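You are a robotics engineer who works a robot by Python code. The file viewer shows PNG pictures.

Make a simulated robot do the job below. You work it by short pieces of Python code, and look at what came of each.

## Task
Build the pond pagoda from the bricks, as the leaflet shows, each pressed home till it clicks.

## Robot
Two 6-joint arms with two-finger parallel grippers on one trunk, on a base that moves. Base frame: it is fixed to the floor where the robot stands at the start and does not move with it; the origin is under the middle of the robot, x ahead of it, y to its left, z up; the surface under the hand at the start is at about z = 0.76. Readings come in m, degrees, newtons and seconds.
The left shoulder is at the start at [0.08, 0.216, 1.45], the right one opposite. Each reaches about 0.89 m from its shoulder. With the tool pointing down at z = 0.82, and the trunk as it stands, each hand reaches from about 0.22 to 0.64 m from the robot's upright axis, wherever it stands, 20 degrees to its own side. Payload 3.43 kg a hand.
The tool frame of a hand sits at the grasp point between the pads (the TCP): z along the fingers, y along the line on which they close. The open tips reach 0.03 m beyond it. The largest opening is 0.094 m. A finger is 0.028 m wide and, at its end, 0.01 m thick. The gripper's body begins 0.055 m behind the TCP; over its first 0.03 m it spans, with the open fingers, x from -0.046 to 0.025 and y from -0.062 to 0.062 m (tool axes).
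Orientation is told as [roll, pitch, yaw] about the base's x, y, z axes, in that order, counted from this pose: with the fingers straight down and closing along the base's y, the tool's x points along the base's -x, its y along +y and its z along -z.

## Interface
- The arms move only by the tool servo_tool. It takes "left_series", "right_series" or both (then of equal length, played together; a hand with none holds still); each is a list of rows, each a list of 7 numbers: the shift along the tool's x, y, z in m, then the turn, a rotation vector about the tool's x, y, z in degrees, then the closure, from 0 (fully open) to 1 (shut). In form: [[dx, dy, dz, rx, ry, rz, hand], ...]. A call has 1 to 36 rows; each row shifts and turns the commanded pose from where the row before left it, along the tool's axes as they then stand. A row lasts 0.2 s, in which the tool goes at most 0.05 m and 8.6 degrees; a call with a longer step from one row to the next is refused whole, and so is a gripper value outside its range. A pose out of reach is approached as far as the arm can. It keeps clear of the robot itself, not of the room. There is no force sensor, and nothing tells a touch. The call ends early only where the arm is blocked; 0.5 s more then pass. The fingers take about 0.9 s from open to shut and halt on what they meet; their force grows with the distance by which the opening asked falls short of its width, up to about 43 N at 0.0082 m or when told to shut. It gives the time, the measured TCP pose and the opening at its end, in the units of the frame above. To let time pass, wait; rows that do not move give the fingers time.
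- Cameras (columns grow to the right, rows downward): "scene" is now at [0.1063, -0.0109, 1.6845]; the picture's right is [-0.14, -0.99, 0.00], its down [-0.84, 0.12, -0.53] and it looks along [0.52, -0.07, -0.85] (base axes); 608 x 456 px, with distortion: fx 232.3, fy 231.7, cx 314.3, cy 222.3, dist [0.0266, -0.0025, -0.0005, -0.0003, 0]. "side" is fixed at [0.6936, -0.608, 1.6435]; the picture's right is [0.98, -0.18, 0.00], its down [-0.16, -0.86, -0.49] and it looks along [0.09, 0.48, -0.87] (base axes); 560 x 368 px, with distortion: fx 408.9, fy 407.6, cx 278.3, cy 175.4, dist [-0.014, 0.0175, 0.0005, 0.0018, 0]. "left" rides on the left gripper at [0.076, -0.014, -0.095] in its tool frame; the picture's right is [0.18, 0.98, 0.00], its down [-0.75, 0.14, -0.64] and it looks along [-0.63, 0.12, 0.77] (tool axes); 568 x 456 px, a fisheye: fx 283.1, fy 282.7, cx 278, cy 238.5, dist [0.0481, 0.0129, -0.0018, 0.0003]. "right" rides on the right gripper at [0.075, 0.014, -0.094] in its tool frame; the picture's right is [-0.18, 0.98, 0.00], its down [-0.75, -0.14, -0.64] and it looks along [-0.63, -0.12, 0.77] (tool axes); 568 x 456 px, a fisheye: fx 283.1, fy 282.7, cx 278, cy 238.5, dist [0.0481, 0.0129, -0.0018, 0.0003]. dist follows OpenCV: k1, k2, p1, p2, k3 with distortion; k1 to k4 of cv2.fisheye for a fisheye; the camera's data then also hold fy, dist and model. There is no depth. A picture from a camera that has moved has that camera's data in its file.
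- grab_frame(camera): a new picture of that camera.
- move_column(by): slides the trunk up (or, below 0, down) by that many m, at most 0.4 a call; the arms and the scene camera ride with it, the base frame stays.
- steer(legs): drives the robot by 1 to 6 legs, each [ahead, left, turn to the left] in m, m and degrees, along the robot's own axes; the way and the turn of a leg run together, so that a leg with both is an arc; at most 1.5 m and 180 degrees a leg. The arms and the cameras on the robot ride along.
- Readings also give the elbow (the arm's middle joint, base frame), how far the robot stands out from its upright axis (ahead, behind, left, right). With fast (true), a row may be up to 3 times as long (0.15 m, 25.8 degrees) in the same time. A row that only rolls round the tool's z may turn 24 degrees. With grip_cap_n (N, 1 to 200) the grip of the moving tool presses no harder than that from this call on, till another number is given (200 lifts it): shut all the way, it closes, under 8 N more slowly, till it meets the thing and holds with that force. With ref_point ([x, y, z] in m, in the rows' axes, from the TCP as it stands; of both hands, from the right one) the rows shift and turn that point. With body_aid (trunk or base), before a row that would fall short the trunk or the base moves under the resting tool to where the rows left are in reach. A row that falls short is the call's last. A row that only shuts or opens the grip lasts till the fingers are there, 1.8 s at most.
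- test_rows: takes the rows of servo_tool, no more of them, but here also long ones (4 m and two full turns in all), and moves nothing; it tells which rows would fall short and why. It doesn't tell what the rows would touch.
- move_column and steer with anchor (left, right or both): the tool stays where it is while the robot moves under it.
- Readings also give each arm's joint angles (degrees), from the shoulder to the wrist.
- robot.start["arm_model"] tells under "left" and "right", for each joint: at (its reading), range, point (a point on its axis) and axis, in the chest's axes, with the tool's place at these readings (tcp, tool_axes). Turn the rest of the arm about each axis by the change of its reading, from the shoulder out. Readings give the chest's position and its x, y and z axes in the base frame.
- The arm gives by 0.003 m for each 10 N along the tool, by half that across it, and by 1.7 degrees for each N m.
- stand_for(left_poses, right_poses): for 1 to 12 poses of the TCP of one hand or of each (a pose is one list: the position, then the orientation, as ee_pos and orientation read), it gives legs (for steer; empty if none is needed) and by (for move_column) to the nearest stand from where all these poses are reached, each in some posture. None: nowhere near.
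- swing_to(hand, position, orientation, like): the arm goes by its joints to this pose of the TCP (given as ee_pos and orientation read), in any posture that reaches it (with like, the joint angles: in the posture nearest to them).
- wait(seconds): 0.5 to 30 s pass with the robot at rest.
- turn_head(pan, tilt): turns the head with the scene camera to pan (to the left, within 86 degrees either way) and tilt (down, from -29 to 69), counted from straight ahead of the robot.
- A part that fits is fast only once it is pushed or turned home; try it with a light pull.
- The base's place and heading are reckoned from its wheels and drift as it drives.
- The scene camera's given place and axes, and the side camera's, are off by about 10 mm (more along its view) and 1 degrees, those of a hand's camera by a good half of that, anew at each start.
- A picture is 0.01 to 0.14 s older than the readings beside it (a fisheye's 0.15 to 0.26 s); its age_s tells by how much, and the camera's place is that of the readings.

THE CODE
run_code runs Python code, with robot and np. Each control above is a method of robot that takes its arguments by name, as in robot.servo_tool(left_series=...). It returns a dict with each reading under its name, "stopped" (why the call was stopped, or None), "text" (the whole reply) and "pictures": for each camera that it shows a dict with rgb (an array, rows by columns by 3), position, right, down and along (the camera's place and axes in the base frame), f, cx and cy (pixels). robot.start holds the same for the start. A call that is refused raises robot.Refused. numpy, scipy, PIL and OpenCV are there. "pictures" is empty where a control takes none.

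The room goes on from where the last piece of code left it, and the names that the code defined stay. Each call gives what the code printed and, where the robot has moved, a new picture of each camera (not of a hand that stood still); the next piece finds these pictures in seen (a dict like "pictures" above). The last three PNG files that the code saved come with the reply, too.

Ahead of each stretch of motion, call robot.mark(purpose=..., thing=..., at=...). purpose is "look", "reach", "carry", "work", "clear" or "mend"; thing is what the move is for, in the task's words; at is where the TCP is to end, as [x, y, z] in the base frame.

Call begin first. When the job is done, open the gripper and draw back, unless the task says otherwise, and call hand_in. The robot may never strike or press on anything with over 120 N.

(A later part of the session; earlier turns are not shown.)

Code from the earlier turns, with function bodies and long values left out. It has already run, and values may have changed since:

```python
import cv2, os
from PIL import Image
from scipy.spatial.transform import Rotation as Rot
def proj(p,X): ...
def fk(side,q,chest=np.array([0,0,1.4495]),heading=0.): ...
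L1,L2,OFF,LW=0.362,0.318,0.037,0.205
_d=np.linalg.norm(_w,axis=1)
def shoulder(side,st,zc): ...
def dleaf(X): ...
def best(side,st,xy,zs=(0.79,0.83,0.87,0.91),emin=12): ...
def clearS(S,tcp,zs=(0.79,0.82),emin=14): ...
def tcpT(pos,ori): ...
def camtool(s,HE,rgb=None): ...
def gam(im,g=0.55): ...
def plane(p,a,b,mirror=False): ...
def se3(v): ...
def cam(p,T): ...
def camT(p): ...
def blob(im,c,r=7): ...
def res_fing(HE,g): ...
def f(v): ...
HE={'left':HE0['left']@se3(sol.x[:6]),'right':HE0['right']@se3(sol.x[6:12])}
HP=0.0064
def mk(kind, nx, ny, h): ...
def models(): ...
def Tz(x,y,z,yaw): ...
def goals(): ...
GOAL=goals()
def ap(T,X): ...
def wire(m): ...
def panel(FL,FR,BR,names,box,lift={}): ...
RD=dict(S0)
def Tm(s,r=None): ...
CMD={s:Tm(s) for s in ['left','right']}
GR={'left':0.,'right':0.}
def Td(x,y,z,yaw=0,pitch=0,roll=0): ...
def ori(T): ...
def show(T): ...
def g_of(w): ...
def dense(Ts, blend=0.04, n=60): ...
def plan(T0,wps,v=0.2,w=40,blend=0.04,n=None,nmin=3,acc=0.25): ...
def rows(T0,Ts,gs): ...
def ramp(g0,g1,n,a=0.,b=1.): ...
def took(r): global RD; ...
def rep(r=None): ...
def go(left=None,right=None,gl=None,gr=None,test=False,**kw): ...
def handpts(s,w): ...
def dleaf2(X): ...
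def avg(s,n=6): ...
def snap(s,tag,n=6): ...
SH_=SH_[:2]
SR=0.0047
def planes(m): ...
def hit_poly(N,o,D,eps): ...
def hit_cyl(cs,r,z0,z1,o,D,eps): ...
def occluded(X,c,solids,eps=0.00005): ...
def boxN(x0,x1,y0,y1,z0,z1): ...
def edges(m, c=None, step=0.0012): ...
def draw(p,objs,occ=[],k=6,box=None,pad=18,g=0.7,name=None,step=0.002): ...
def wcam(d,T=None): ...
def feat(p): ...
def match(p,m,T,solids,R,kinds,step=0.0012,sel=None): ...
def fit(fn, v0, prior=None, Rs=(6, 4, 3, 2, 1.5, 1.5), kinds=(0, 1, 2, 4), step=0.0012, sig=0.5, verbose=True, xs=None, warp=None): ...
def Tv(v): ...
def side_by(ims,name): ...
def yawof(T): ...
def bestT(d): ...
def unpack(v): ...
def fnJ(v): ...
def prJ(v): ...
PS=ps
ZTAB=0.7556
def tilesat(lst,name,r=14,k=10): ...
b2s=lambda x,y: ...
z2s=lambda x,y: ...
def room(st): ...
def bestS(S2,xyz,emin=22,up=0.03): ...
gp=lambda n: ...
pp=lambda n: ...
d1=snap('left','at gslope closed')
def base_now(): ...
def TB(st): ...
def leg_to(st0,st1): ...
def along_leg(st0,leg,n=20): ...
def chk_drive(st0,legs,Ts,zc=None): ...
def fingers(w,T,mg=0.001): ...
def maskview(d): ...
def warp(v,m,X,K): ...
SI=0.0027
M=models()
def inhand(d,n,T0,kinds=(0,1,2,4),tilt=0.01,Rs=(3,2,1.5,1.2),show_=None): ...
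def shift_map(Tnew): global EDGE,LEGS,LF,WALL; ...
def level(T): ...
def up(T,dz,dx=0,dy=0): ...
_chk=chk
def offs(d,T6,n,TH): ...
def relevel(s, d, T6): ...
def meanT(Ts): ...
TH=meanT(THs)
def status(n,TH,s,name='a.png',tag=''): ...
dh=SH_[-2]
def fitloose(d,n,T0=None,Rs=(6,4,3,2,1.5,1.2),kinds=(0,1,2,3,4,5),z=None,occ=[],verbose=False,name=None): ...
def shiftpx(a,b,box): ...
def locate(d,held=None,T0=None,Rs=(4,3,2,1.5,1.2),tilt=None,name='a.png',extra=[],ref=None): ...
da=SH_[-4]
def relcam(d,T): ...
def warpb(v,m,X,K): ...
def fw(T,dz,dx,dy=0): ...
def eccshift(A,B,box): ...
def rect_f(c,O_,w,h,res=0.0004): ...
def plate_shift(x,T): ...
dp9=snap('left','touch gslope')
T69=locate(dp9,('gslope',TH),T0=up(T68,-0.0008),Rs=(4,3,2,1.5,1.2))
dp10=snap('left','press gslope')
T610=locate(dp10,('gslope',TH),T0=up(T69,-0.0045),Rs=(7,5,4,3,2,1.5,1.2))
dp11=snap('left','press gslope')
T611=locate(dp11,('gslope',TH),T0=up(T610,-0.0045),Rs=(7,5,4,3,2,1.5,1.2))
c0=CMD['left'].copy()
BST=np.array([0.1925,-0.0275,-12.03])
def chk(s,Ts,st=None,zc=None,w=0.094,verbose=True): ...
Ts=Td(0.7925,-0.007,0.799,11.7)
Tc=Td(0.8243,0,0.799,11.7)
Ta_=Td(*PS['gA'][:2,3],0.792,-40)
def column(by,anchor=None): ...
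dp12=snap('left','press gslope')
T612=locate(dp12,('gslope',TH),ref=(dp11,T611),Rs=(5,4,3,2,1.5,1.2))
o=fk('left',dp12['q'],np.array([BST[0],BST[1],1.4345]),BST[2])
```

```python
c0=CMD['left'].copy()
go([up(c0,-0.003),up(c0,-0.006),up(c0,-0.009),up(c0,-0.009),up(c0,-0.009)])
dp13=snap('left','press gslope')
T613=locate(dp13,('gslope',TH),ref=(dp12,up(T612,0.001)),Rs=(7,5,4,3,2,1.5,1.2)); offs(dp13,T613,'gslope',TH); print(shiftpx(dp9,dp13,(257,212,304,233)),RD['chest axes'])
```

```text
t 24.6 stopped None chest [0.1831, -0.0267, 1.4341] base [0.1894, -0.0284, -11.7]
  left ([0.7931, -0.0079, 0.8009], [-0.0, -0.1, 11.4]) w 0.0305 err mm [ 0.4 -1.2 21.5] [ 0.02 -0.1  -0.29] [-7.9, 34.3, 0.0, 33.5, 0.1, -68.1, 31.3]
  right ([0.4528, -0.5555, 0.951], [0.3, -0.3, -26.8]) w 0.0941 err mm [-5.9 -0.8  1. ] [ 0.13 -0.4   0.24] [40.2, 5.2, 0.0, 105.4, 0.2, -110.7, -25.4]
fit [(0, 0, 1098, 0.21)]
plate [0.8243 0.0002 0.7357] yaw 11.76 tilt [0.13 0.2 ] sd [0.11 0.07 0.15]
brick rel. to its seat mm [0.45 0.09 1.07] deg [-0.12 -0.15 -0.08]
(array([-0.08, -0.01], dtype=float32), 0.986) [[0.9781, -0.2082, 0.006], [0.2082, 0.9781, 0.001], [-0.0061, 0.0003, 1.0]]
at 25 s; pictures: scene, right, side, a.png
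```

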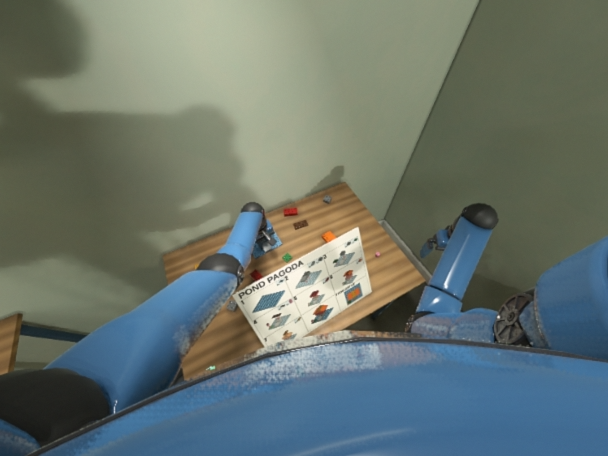

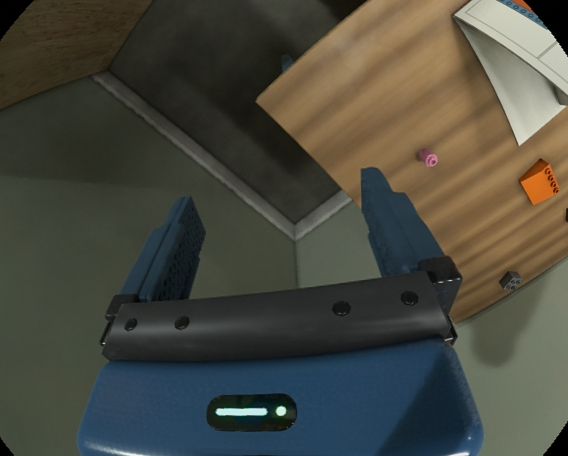

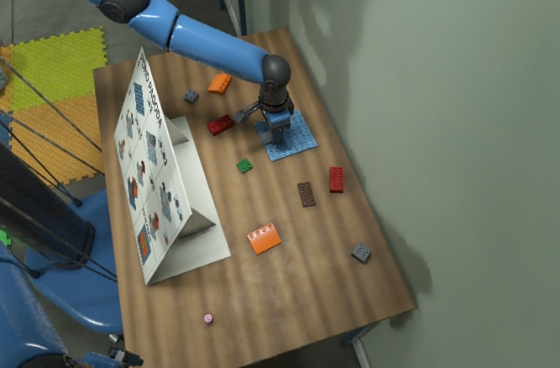

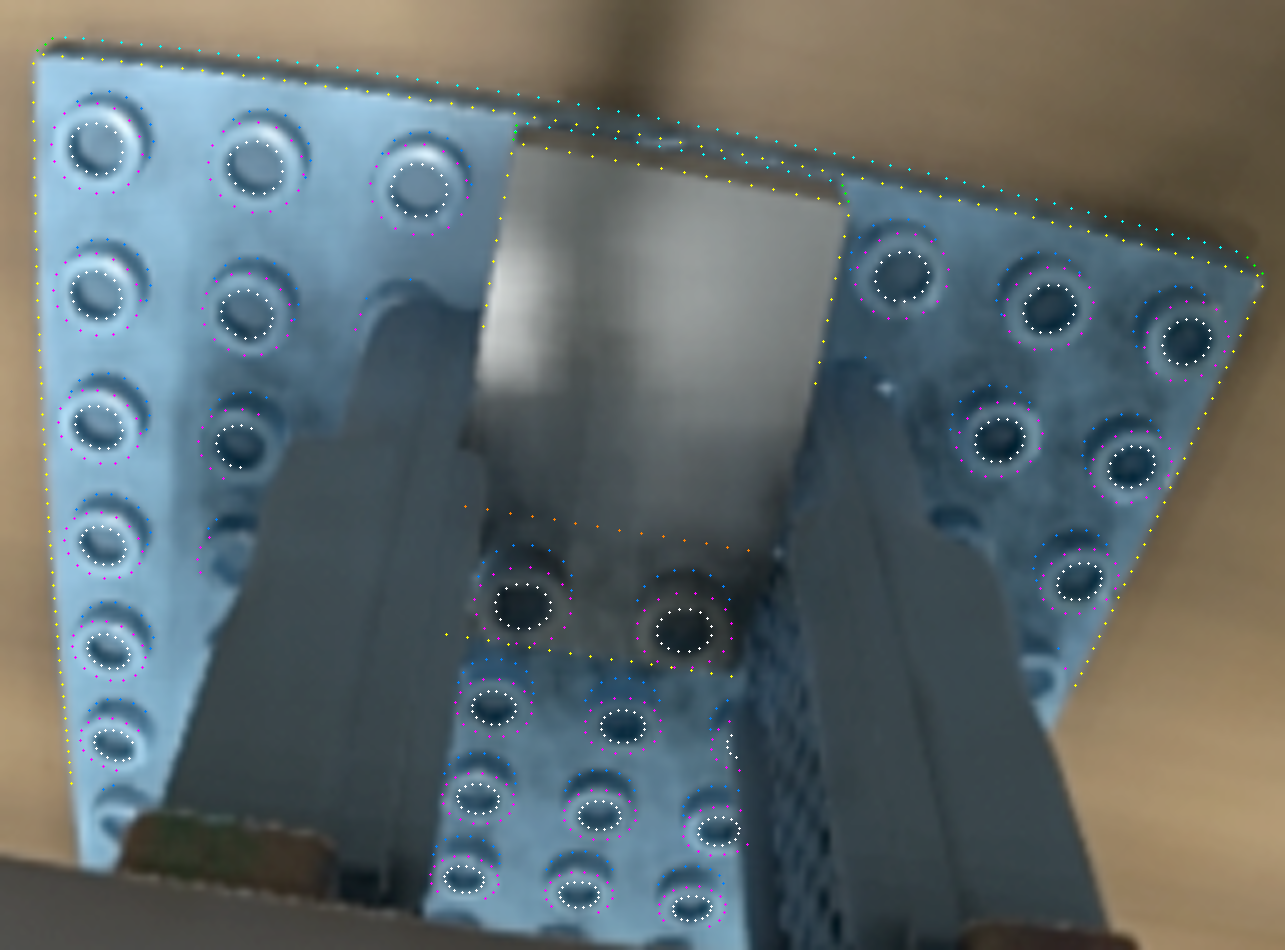

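```python
x=SH_[2]; p=camtool('left',HE['left'])
print(x['w'],proj(p,[[0.0135,-x['w']/2,0.03],[0.0135,x['w']/2,0.03],[-0.0135,x['w']/2,0.03]]))
tilesat([(x['p'],c) for c in [(225,164),(344,184),(330,226)]],'b.png',r=10,k=14)
# gap from the stud holes only, with no sideways offset allowed
for dd,TT in [(dp9,T69),(dp10,T610),(dp13,T613)]:
    pc=wcam(dd); oc=fingers(dd['w'],dd['cmd'],0.0002)
    for kinds in [(4,),(3,4,5),(0,1,2)]:
        E0=np.linalg.inv(TT@GOAL['gslope'])@dd['cmd']@TH
        v,s_=fit(lambda v:[(pc,[(M['gslope'],TT@GOAL['gslope']@Tz(0,v[1],v[0],0))],oc)],[E0[2,3]+0.0007,0],Rs=(2,1.5,1.2),kinds=kinds,verbose=False)
        print(kinds,'gap mm',(v*1000).round(2),(s_*1000).round(2),end='   ')
    print()
im=cv2.resize(np.clip(255*(dp13['p']['img']/255)**0.55,0,255).astype(np.uint8)[118:160,245:345],None,fx=14,fy=14,interpolation=cv2.INTER_CUBIC)
im2=cv2.resize(np.clip(255*(dp13['p']['img']/160)**0.6,0,255).astype(np.uint8)[205:262,235:335],None,fx=14,fy=14,interpolation=cv2.INTER_CUBIC)
Image.fromarray(np.vstack([im,im2])).save('a.png')
```

```text
0.0592 [[226.171  163.5329]
 [343.1308 183.4519]
 [328.3896 225.123 ]]
(4,) gap mm [ 3.95 -0.19] [0.49 0.39]   (3, 4, 5) gap mm [ 3.92 -0.18] [0.37 0.26]   (0, 1, 2) gap mm [4.   0.03] [0.28 0.15]   
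(4,) gap mm [ 3.06 -0.25] [0.49 0.39]   (3, 4, 5) gap mm [ 3.05 -0.26] [0.36 0.26]   (0, 1, 2) gap mm [ 3.3  -0.04] [0.3  0.15]   
(4,) gap mm [ 1.96 -0.13] [0.47 0.37]   (3, 4, 5) gap mm [ 1.94 -0.12] [0.35 0.25]   (0, 1, 2) gap mm [2.06 0.05] [0.27 0.14]
at 25 s; pictures: b.png, a.png
```

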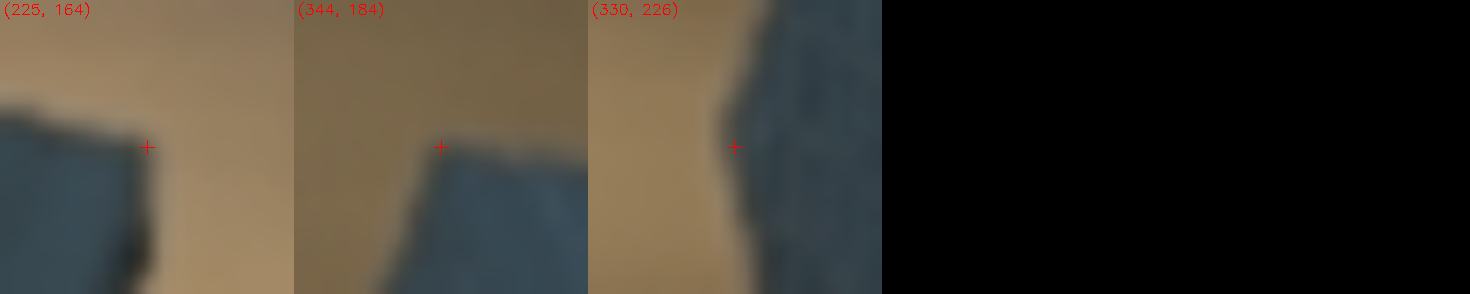

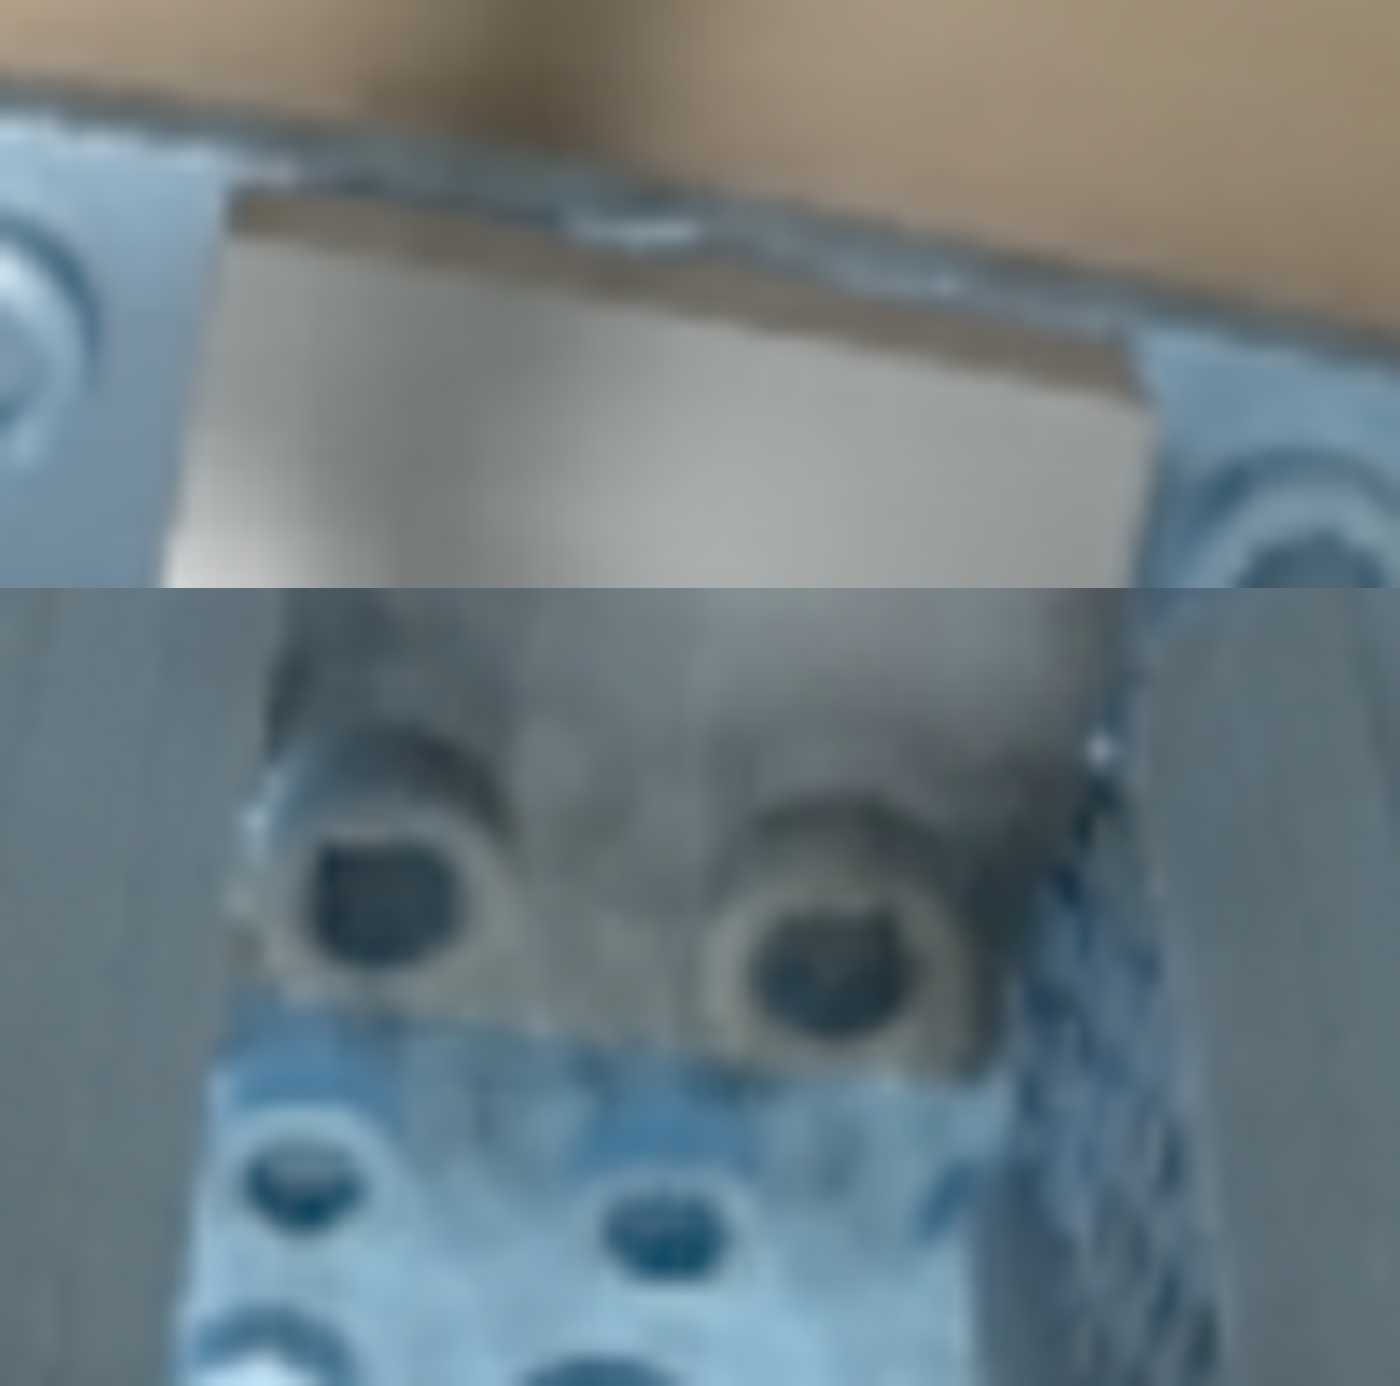

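```python
robot.mark(purpose='mend',thing='grey slope brick',at=up(CMD['left'],0.025)[:3,3].round(4).tolist())
c0=CMD['left'].copy(); g0=GR['left']; g1=g_of(0.040)
go([up(c0,0.008),up(c0,0.016),up(c0,0.0205),up(c0,0.0205),up(c0,0.0205),up(c0,0.025),up(c0,0.025),up(c0,0.025)],gl=[g0,g0,g0,g1,g1,g1,g1,g1])
dq=snap('left','regrip gslope open')
Tq=locate(dq,T0=up(T613,0.0207),Rs=(7,5,4,3,2,1.5,1.2),extra=[(M['gslope'],up(T613,0.0227)@GOAL['gslope'])],name=None)
def gap(d,T6,n,g0=0.001,name=None,kindsets=[(4,),(3,4,5),(0,2)],occ=[]):
    pc=wcam(d); oc=fingers(d['w'],d['cmd'],0.0003)+occ; out=[]
    for kinds in kindsets:
        v,s_=fit(lambda v:[(pc,[(M[n],T6@GOAL[n]@Tz(0,0,v[0],0))],oc)],[g0],Rs=(3,2,1.5,1.2),kinds=kinds,verbose=False); out.append('%s %.2f (%.2f, n %d)'%(kinds,v[0]*1000,np.median(np.abs(fit.r[0])),len(fit.r[0])))
    print(n,'gap mm',out)
    if name: draw(pc,[(M[n],T6@GOAL[n]@Tz(0,0,v[0],0))],oc,k=None,name=name)
gap(dq,Tq,'gslope',0.002,name='a.png')
```

```text
t 26.7 stopped None chest [0.192, -0.0277, 1.4349] base [0.1896, -0.0284, -11.7]
  left ([0.79, -0.0067, 0.8049], [0.1, 0.0, 11.4]) w 0.0395 err mm [-2.7  0.   0.5] [ 0.1   0.02 -0.29] [-8.1, 30.0, 0.0, 42.8, 0.0, -73.0, 31.5]
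  right ([0.4581, -0.5552, 0.9504], [0.1, 0.1, -26.8]) w 0.0941 err mm [-0.6 -0.5  0.4] [0.13 0.04 0.23] [40.2, 5.3, 0.0, 105.5, 0.1, -110.9, -25.4]
fit [(0, 0, 1071, 0.22)]
plate [ 0.8255 -0.0004  0.7563] yaw 11.78 tilt [0.06 0.07] sd [0.12 0.07 0.16]
gslope gap mm ['(4,) 1.90 (0.25, n 32)', '(3, 4, 5) 1.93 (0.24, n 79)', '(0, 2) 1.79 (0.35, n 146)']
at 27 s; pictures: scene, right, left, side, a.png
```

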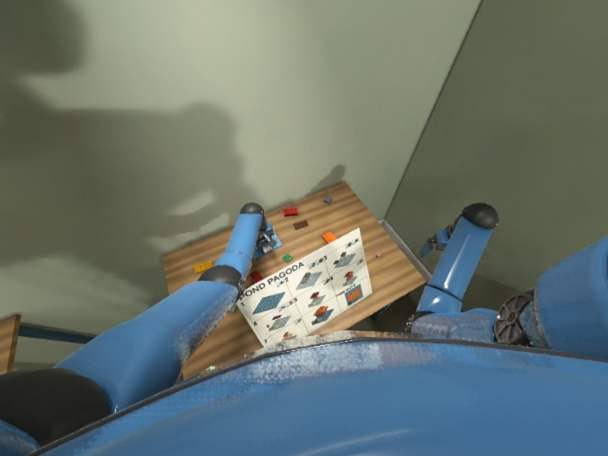

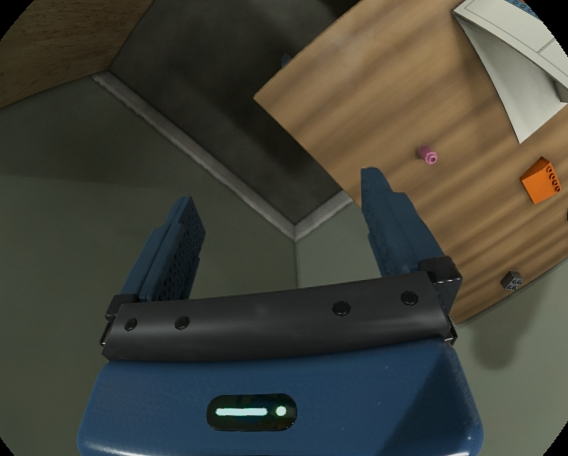

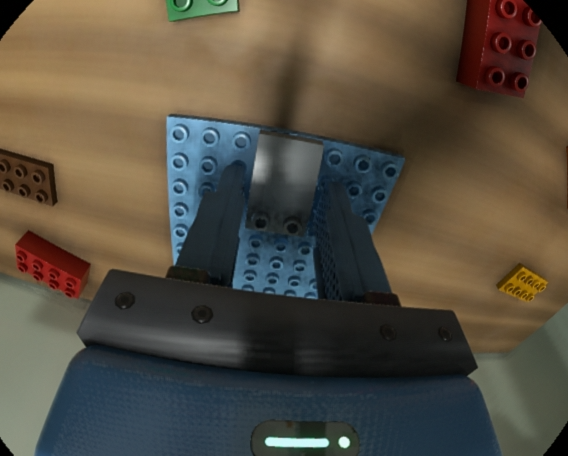

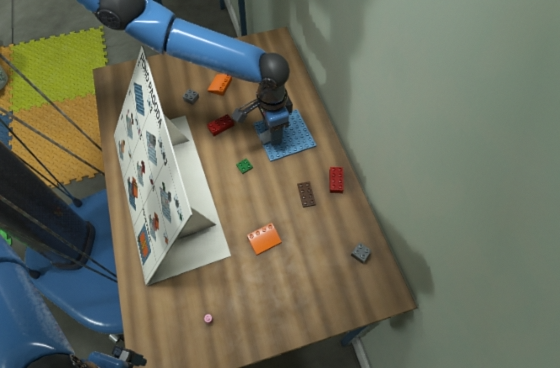

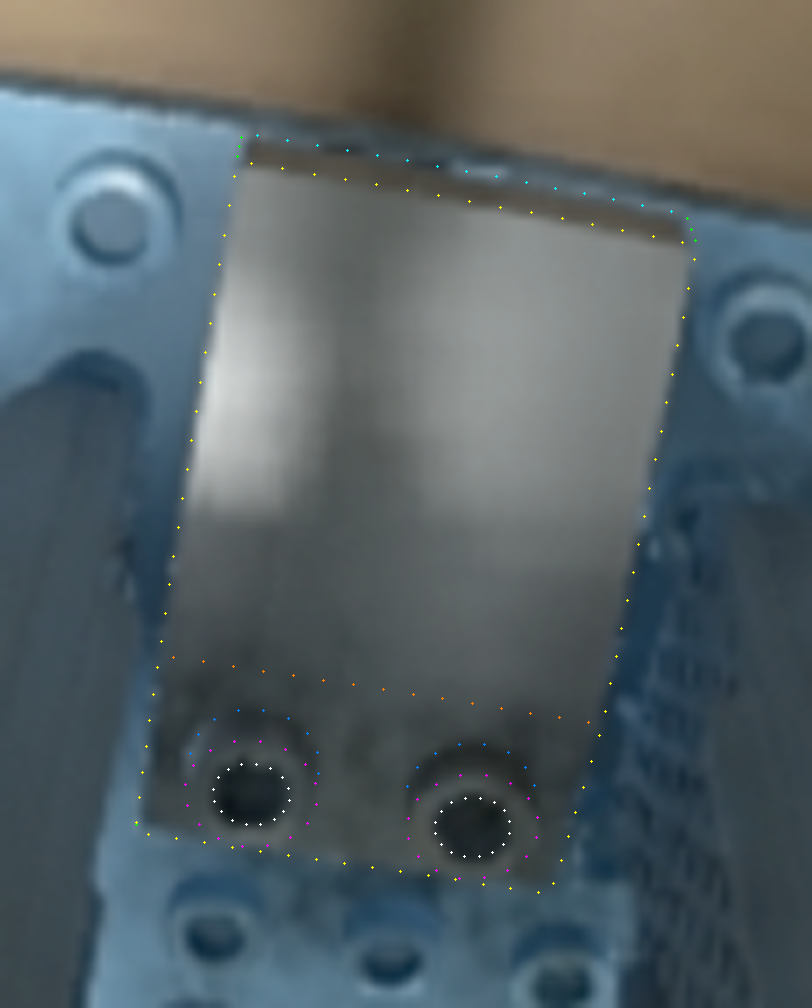

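```python
robot.mark(purpose='work',thing='grey slope brick',at=up(CMD['left'],-0.002)[:3,3].round(4).tolist())
c0=CMD['left'].copy(); g0=g_of(0.018)
go([c0,c0,up(c0,-0.003),up(c0,-0.008),up(c0,-0.013),up(c0,-0.016),up(c0,-0.016),up(c0,-0.016)],gl=g0)
dq2=snap('left','press2 gslope')
Tq2=locate(dq2,ref=(dq,up(Tq,0.001)),Rs=(7,5,4,3,2,1.5,1.2),extra=[(M['gslope'],up(Tq,-0.014)@GOAL['gslope'])],name='b.png')
gap(dq2,Tq2,'gslope',0.001,name='a.png'); print(RD['chest axes'])
print('plate top in tool frame',(np.linalg.inv(dq2['cmd'])@Tq2)[2,3]-HP,(np.linalg.inv(dq['cmd'])@Tq)[2,3]-HP)
```

```text
t 28.9 stopped None chest [0.1861, -0.0273, 1.4342] base [0.1895, -0.0284, -11.7]
  left ([0.7917, -0.0065, 0.803], [0.0, 0.2, 11.4]) w 0.0302 err mm [-1.   0.2 14.6] [-0.04  0.2  -0.29] [-7.9, 32.6, 0.0, 37.3, 0.1, -70.4, 31.3]
  right ([0.4544, -0.5558, 0.9504], [0.3, -0.3, -26.8]) w 0.0941 err mm [-4.3 -1.1  0.4] [ 0.13 -0.4   0.24] [40.2, 5.2, 0.0, 105.4, 0.1, -110.7, -25.4]
fit [(0, 0, 1122, 0.21)]
plate [0.825  0.0003 0.7426] yaw 11.64 tilt [-0.02 -0.03] sd [0.11 0.07 0.15]
gslope gap mm ['(4,) 0.21 (0.20, n 32)', '(3, 4, 5) 0.21 (0.25, n 77)', '(0, 2) 0.16 (0.44, n 89)']
[[0.9781, -0.2083, 0.0044], [0.2083, 0.9781, 0.0007], [-0.0044, 0.0003, 1.0]]
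plate top in tool frame 0.039449400797385084 0.04165413640211375
at 29 s; pictures: scene, right, left, side, b.png, a.png
```

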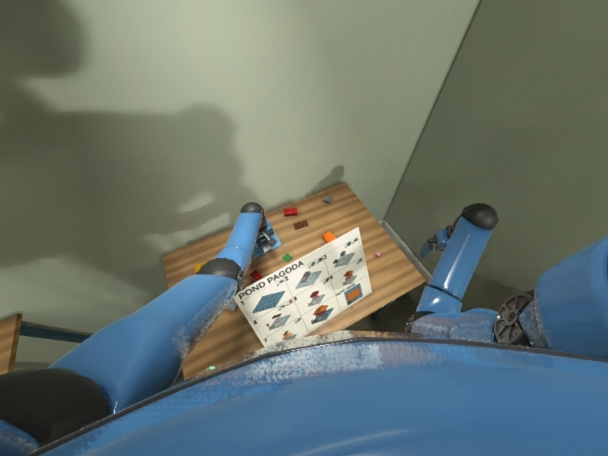

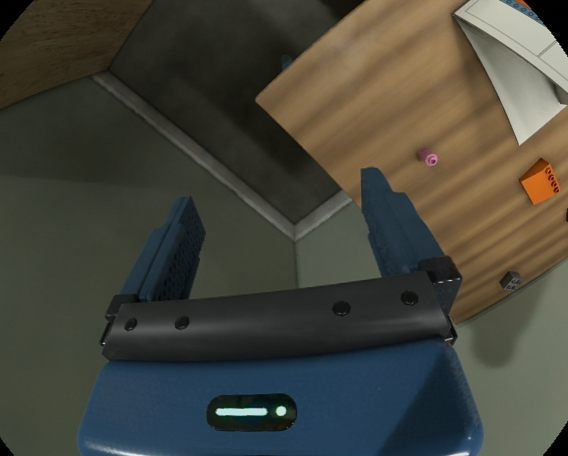

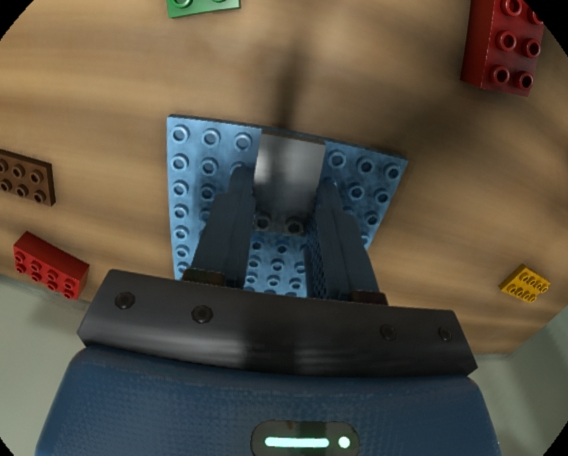

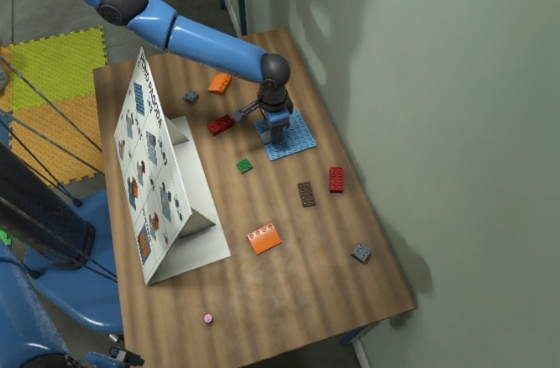

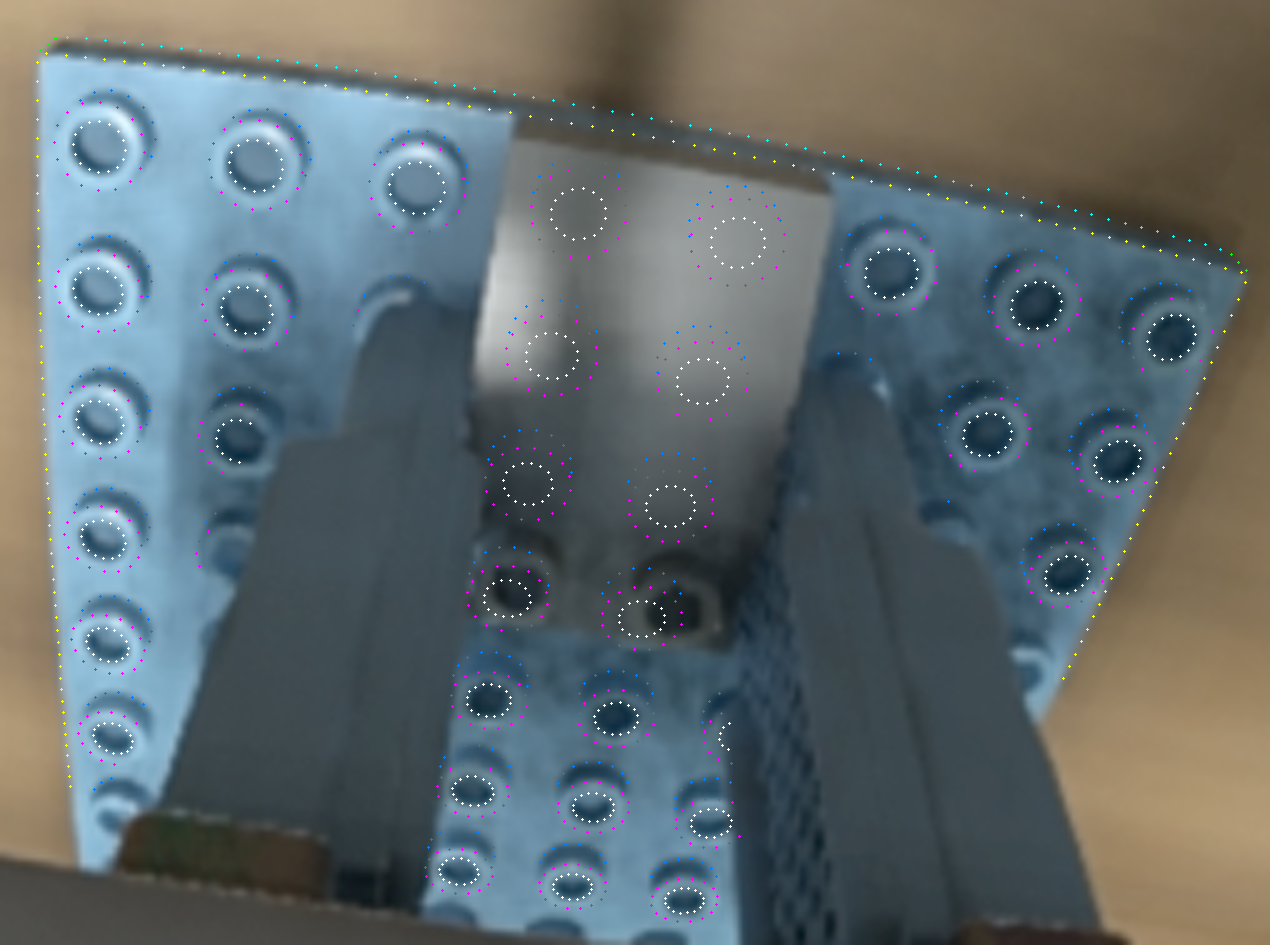

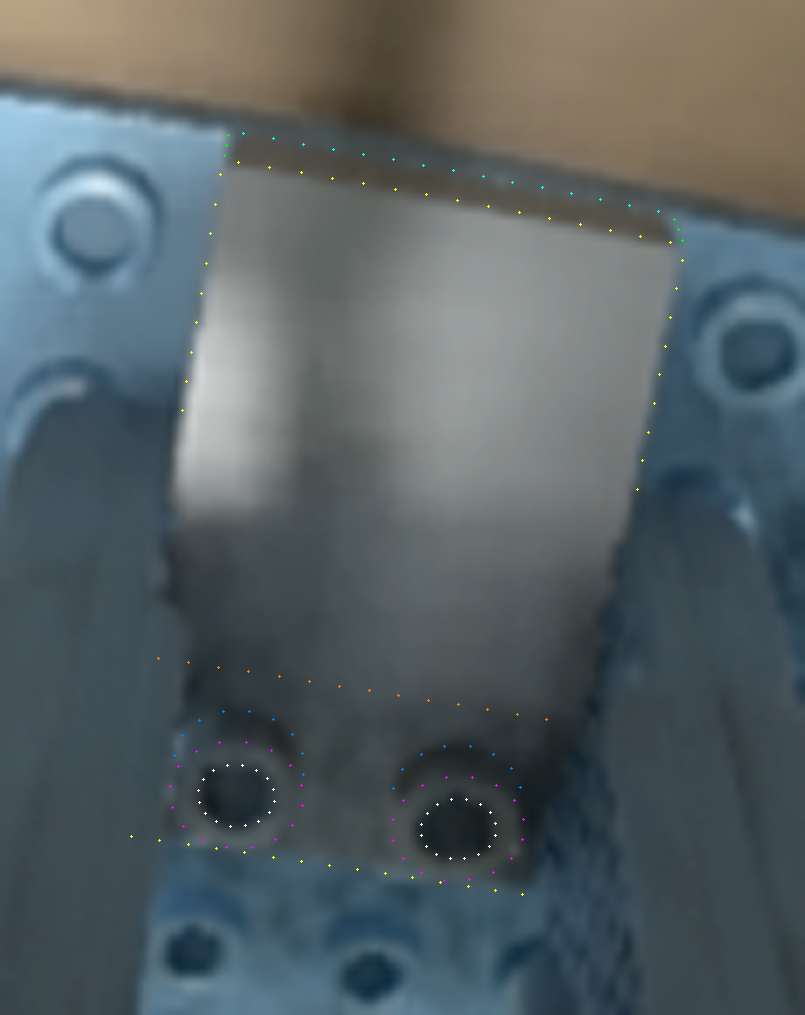

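```python
c0=CMD['left'].copy()
go([up(c0,-0.003),up(c0,-0.006),up(c0,-0.006),up(c0,-0.006)])
BUILT=['gslope']
dq3=snap('left','press3 gslope'); BUILT=[]
Tq3=locate(dq3,ref=(dq2,Tq2),Rs=(3,2,1.5,1.2),extra=[(M['gslope'],up(Tq2,-0.006)@GOAL['gslope'])],name=None)
gap(dq3,Tq3,'gslope',0.0002); print(RD['chest axes'])
Tq2=locate(dq2,T0=Tq2,Rs=(3,2,1.5,1.2),extra=[(M['gslope'],Tq2@GOAL['gslope'])],name=None); gap(dq2,Tq2,'gslope',0.0002)
print('plate top in tool frame',(np.linalg.inv(dq2['cmd'])@Tq2)[2,3]-HP,(np.linalg.inv(dq3['cmd'])@Tq3)[2,3]-HP)
BUILT=['gslope']
```

```text
t 29.8 stopped None chest [0.1842, -0.0268, 1.4344] base [0.1895, -0.0283, -11.7]
  left ([0.7914, -0.008, 0.8014], [0.3, -0.1, 11.4]) w 0.0302 err mm [-1.3 -1.3 19. ] [ 0.31 -0.04 -0.29] [-8.0, 33.2, 0.0, 35.7, -0.2, -69.3, 31.5]
  right ([0.4533, -0.5549, 0.9504], [0.4, -0.3, -26.8]) w 0.0941 err mm [-5.4 -0.2  0.4] [ 0.22 -0.45  0.24] [40.2, 5.2, 0.0, 105.4, 0.1, -110.7, -25.4]
fit [(0, 0, 1121, 0.2)]
plate [0.8247 0.0002 0.7377] yaw 11.65 tilt [-0.12  0.25] sd [0.11 0.07 0.15]
gslope gap mm ['(4,) 0.17 (0.28, n 32)', '(3, 4, 5) 0.14 (0.26, n 77)', '(0, 2) 0.20 (0.41, n 89)']
[[0.9781, -0.2082, 0.0057], [0.2082, 0.9781, 0.0006], [-0.0057, 0.0006, 1.0]]
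fit [(0, 0, 1123, 0.21)]
plate [0.825  0.0003 0.7426] yaw 11.65 tilt [-0.02 -0.04] sd [0.11 0.07 0.15]
gslope gap mm ['(4,) 0.21 (0.20, n 32)', '(3, 4, 5) 0.22 (0.25, n 77)', '(0, 2) 0.18 (0.43, n 89)']
plate top in tool frame 0.03944544926835632 0.03826158704579648
at 30 s; pictures: scene, side
```

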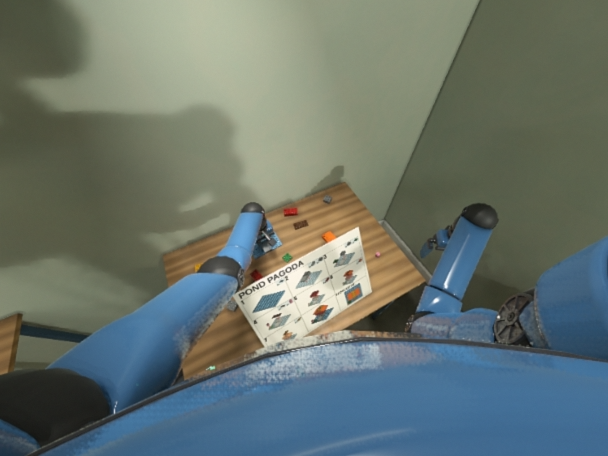

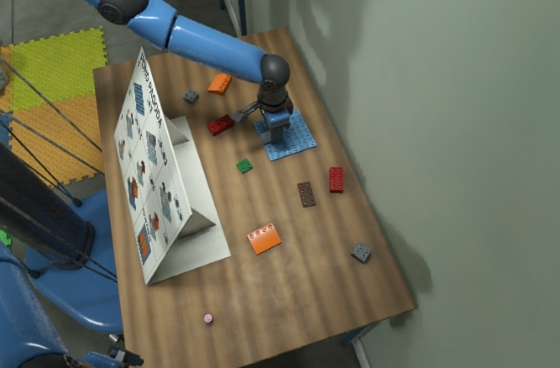

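```python
TIP=0.0328; GAP=0.00025; M=models(); M['plate']['a']=M['plate']['b']=0.064; M['plate']['prof']=[(-0.064,0),(0.064,0),(0.064,HP),(-0.064,HP)]
def nuis(m,X,K,u):
    # u: outline offset, hole radius, stud radius, bottom edge height
    X=X.copy(); st=K>=3; st&=K<6
    if st.any():
        S=np.array(m['studs']); c=S[np.argmin(((X[st,None,:2]-S[None])**2).sum(2),1)]; rad=X[st,:2]-c
        X[st,:2]=c+rad*np.where(K[st]==4,1+u[1]/SI,1+u[2]/SR)[:,None]
    X[~st,:2]*=1+u[0]/np.array([m['a'],m['b']]); X[K==1,2]+=u[3]; return X
NP=lambda u:np.r_[u[0]/0.00025,u[1]/0.0003,u[2]/0.0003,(u[3]-0.0005)/0.0005]
def inhand(d,n,T0,kinds=(0,1,2,3,4,5),tilt=0.003,Rs=(3,2,1.5,1.2),show_=None,dz=None):
    p=cam(d['p'],HE[d['s']]); oc=fingers(d['w'],np.eye(4),0.0002)
    v,s_=fit(lambda v:[(p,[(M[n],T0@se3(v[:6]))],oc)],np.zeros(10),prior=lambda v:np.r_[v[3:5]/tilt,NP(v[6:]),v[2]/(dz or 1.),v[5]/(0.001 if n=='pink' else 1.)],Rs=Rs,kinds=kinds,warp=lambda v,m,X,K:nuis(m,X,K,v[6:]),verbose=False)
    T=T0@se3(v[:6])
    if show_: draw(p,[(M[n],T)],oc,k=None,name=show_)
    print('in hand',n,(T[:3,3]*1000).round(2),'rot',np.degrees(Rot.from_matrix(np.diag([-1.,1,-1])@T[:3,:3]).as_euler('xyz')).round(2),'sd',(s_[:3]*1000).round(2),'nuis',(v[6:]*1000).round(2),'n',len(fit.r[0]),'med %.2f'%np.median(np.abs(fit.r[0]))); return T
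for x in [d1,da,dh,dp9,dp13]: inhand(x,'gslope',TH)
print('truth',(np.linalg.inv(dp13['cmd'])@T613@GOAL['gslope']@Tz(0,0,0.0018,0))[:3,3]*1000)
PS['plate']=Tz(0.8250,0.0,0.7563,11.7)
c0=CMD['left'].copy(); cu=up(c0,0.0185)
Th_=Td(PS['gA'][0,3],PS['gA'][1,3],0.870,-40); print(show(Th_),show(cu))
wp=[up(cu,0.040),Td(0.815,0.10,0.850,3),Td(0.76,0.20,0.860,-15),Td(0.66,0.195,0.868,-32),Th_]
pL=plan(cu,wp,v=0.22,blend=[0.02,0.05,0.05,0.05]); o=chk('left',pL,zc=1.435,w=0.05); print((o[:,0]*1000).round(),len(pL))
chk('left',[up(Th_,-0.025),up(Th_,-0.05),up(Th_,-0.073)],zc=1.41,w=0.05);
```

```text
in hand gslope [ 7.45  0.22 35.99] rot [ 0.02  0.08 -0.06] sd [0.53 0.19 0.92] nuis [ 0.04  0.04 -0.03  0.4 ] n 187 med 0.21
in hand gslope [ 7.46  0.32 36.04] rot [ 0.02  0.08 -0.03] sd [0.55 0.18 0.94] nuis [ 0.03 -0.03  0.    0.34] n 185 med 0.23
in hand gslope [ 7.48  0.29 35.88] rot [ 0.02  0.08 -0.2 ] sd [0.56 0.2  0.95] nuis [ 0.02  0.01 -0.03  0.35] n 187 med 0.29
in hand gslope [ 7.64  0.24 35.2 ] rot [ 0.01  0.07 -0.29] sd [0.5  0.18 0.86] nuis [0.02 0.03 0.03 0.38] n 191 med 0.20
in hand gslope [ 7.54  0.28 35.35] rot [ 0.01  0.06 -0.28] sd [0.5  0.17 0.85] nuis [0.04 0.04 0.03 0.52] n 192 med 0.19
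truth [ 7.6703  0.3143 35.3221]
([0.5926, 0.1645, 0.87], [0.0, 0.0, -40.0]) ([0.7927, -0.0067, 0.8009], [0.0, 0.0, 11.69])
left clear mm arm 22 hand 39 wall 88 | elbow 42.6..109.5 wristpitch max 97 yaw -8..16
[29. 25. 22. 24. 28. 33. 43. 49. 51. 49. 45. 41. 40.] 13
left clear mm arm 26 hand 48 wall 278 | elbow 100.4..109.5 wristpitch max 97 yaw 12..12
at 30 s; pictures: none, as the robot has not moved
```

```python
robot.mark(purpose='clear',thing='grey slope brick',at=up(cu,0.04)[:3,3].round(4).tolist())
g0=GR['left']; g1=g_of(0.052)
go([up(c0,0.009),up(c0,0.016),cu,cu],gl=[g0,g0,g0,g1])
robot.mark(purpose='reach',thing='grey 2x2 brick',at=[0.5926,0.1645,0.797])
go(pL)
column(-0.025)
d=snap('left','hover gA')
def fitloose(d,n,T0=None,Rs=(7,5,3,2,1.5,1.2),kinds=(0,1,2,3,4,5),z=None,sz=0.0007,occ=[],name='a.png'):
    T0=PS[n] if T0 is None else T0; pc=wcam(d); oc=fingers(d['w'],d['cmd'])+occ; z0=ZTAB if z is None else z; y0=np.radians(yawof(T0))
    v,s_=fit(lambda v:[(pc,[(M[n],Tv(v))],oc)],[T0[0,3],T0[1,3],z0,y0,0,0,0,0],prior=lambda v:np.r_[(v[2]-z0)/sz,(v[3]-y0)/(0.001 if n=='pink' else 0.3),NP(v[4:])],Rs=Rs,kinds=kinds,verbose=False,warp=lambda v,m,X,K:nuis(m,X,K,v[4:]))
    print(n,v[:3].round(5),'yaw %.2f'%np.degrees(v[3]),'sd',(s_[:3]*1000).round(2),'nuis',(v[4:]*1000).round(2),'n',len(fit.r[0]),'med',np.median(np.abs(np.concatenate(fit.r))).round(2))
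    if name: draw(pc,[(M[n],Tv(v))],oc,k=None,name=name)
    return Tv(v)
ZTAB=0.7565
fitloose(d,'gA',sz=0.004,name=None); T=fitloose(d,'gA')
```

```text
t 31.1 stopped None chest [0.1929, -0.0271, 1.4349] base [0.1896, -0.0284, -11.7]
  left ([0.7903, -0.0083, 0.8012], [0.3, -0.1, 11.5]) w 0.0523 err mm [-2.4 -1.6  0.3] [ 0.31 -0.04 -0.19] [-8.2, 30.5, 0.0, 41.3, -0.3, -71.9, 31.8]
  right ([0.4582, -0.5562, 0.9504], [0.0, 0.0, -26.7]) w 0.0941 err mm [-0.5 -1.5  0.4] [0.   0.   0.33] [40.2, 5.3, 0.0, 105.6, 0.1, -110.9, -25.4]
t 34.1 stopped None chest [0.1925, -0.027, 1.4349] base [0.1896, -0.0284, -11.7]
  left ([0.5919, 0.1655, 0.8708], [0.1, 0.1, -39.9]) w 0.0523 err mm [-0.7  1.   0.8] [0.14 0.01 0.1 ] [11.5, -12.6, 0.0, 109.9, -0.1, -97.3, -39.5]
  right ([0.458, -0.5561, 0.95], [0.0, 0.0, -26.7]) w 0.0941 err mm [-0.7 -1.4  0. ] [0.   0.   0.33] [40.2, 5.3, 0.0, 105.5, 0.1, -110.8, -25.4]
t 35.1 stopped None chest [0.1922, -0.0268, 1.4099] base [0.1896, -0.0284, -11.7]
  left ([0.5906, 0.1659, 0.8468], [-0.1, 0.1, -39.9]) w 0.0523 err mm [-2.   1.4  1.8] [-0.01  0.14  0.1 ] [11.6, -12.7, 0.0, 110.0, -0.1, -97.3, -39.5]
  right ([0.4587, -0.5551, 0.9251], [0.0, 0.0, -26.7]) w 0.0941 err mm [-0.  -0.4  0.1] [0.   0.   0.33] [40.2, 5.3, 0.0, 105.4, 0.1, -110.7, -25.4]
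[[0.978, -0.2084, 0.0001], [0.2084, 0.978, 0.0], [-0.0001, 0.0, 1.0]]
gA [0.5911 0.1643 0.7553] yaw -39.36 sd [0.69 0.41 1.79] nuis [-0.04  0.01 -0.04  0.53] n 316 med 0.21
gA [0.5907 0.1645 0.7564] yaw -39.28 sd [0.28 0.18 0.66] nuis [-0.13  0.   -0.05  0.56] n 315 med 0.23
at 35 s; pictures: scene, right, left, side, a.png
```

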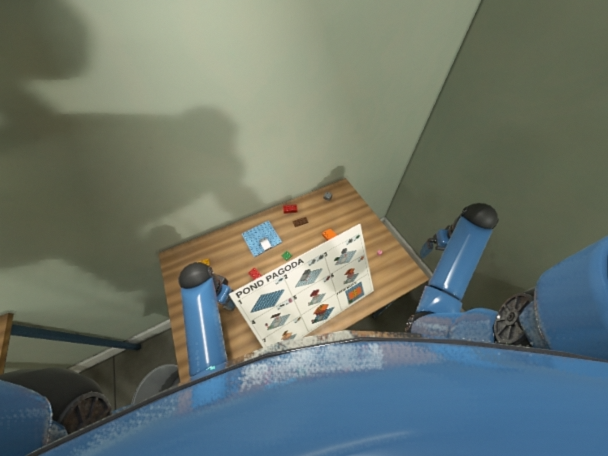

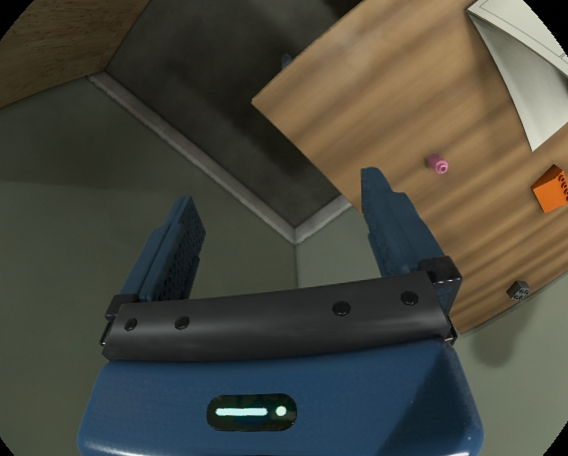

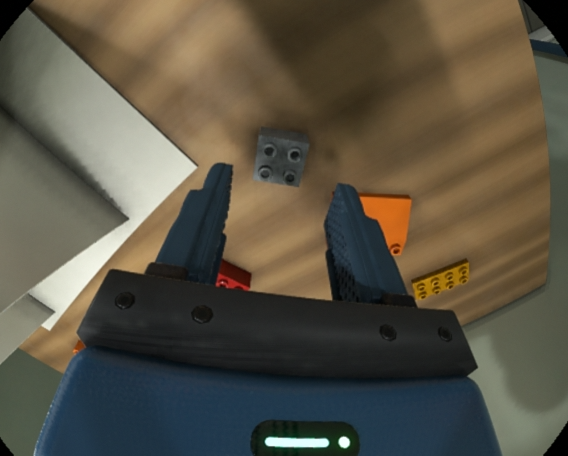

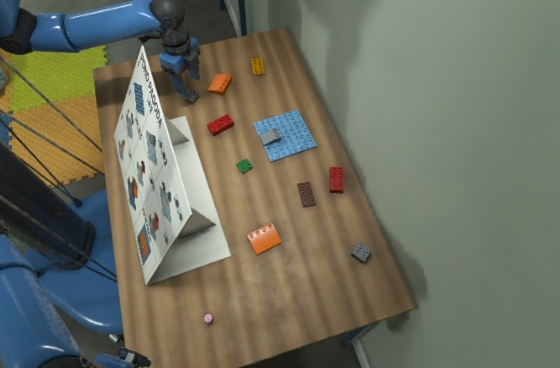

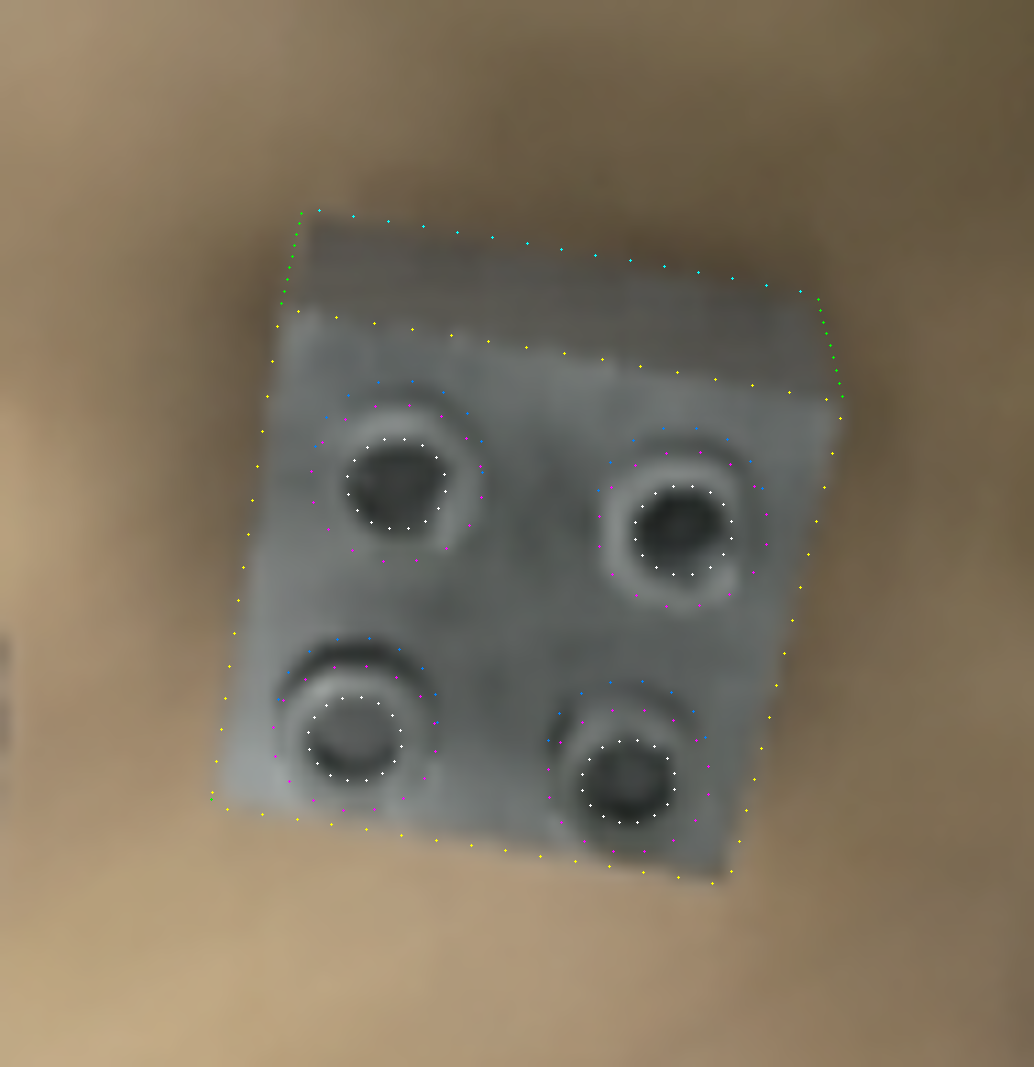

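```python
def descend(Tg,s,v=0.1):
    T0=CMD[s]; mid=up(Tg,min(0.028,0.6*(T0[2,3]-Tg[2,3]))); return plan(T0,[mid,Tg],v=v,blend=0.015)
PS['gA']=Tz(0.5909,0.1644,0.7557,-39.3)
Tg=level(PS['gA']@Tz(0.0005,0,0.040,0)@np.diag([-1.,1,-1,1])); print(show(Tg))
pL=descend(Tg,'left'); chk('left',pL,w=0.052)
go(pL+[Tg,Tg],gl=[GR['left']]*(len(pL)+1)+[g_of(0.018)])
d=snap('left','gripped gA')
TH=inhand(d,'gA',np.linalg.inv(Tg)@PS['gA'],show_='a.png')
Tt=level(PS['plate']@GOAL['gA']@np.linalg.inv(TH)); print(show(Tt))
wp=[up(Tg,0.055),Td(0.66,0.195,0.858,-30),Td(0.765,0.20,0.855,-12),Td(0.825,0.10,0.848,4),fw(Tt,0.034,0.004),fw(Tt,0.0075,0.0025)]
pL=plan(Tg,wp,v=0.2,blend=[0.025,0.05,0.05,0.05,0.012]); o=chk('left',pL,w=0.032); print((o[:,0]*1000).round(),len(pL)); chk('left',[up(Tt,-0.013)])
print(np.array([np.linalg.inv(PS['plate']@GOAL['gA'])@T@TH for T in pL[-7:]])[:,:3,3]*1000)
```

```text
([0.5913, 0.1641, 0.7957], [0.0, 0.0, -39.3])
left clear mm arm 26 hand 47 wall 279 | elbow 100.3..108.4 wristpitch max 96 yaw 11..12
t 37.2 stopped None chest [0.1924, -0.0269, 1.4099] base [0.1896, -0.0284, -11.7]
  left ([0.5916, 0.163, 0.7978], [0.1, 0.1, -39.4]) w 0.0302 err mm [ 0.3 -1.1  2.1] [ 0.14  0.01 -0.1 ] [11.4, -12.3, 0.0, 100.7, -0.1, -88.6, -38.8]
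  right ([0.4588, -0.5551, 0.9248], [0.0, 0.0, -26.7]) w 0.0941 err mm [ 0.1 -0.4 -0.2] [0.   0.   0.33] [40.2, 5.2, 0.0, 105.4, 0.1, -110.7, -25.4]
in hand gA [ 0.08  0.27 40.5 ] rot [-0.    0.02  0.58] sd [0.8  0.22 1.28] nuis [ 0.02 -0.01  0.01  0.53] n 253 med 0.25
([0.8251, -0.0002, 0.8032], [0.0, 0.0, 11.12])
left clear mm arm 14 hand 47 wall 74 | elbow 37.8..109.0 wristpitch max 99 yaw -6..16
[28. 26. 32. 41. 46. 46. 43. 34. 23. 16. 14. 18. 28. 35. 37.] 15
left clear mm arm 52 hand 181 wall 82 | elbow 27.7..27.7 wristpitch max 67 yaw -6..-6
[[  4.3362 143.7535  47.694 ]
 [ 13.1795 106.0947  44.9126]
 [ 14.2973  67.49    41.3445]
 [  8.9125  29.7808  37.2749]
 [  4.1561   2.3038  30.5282]
 [  2.8185  -0.0006  13.3772]
 [  2.4858  -0.0006   7.5   ]]
at 37 s; pictures: scene, left, side, a.png
```

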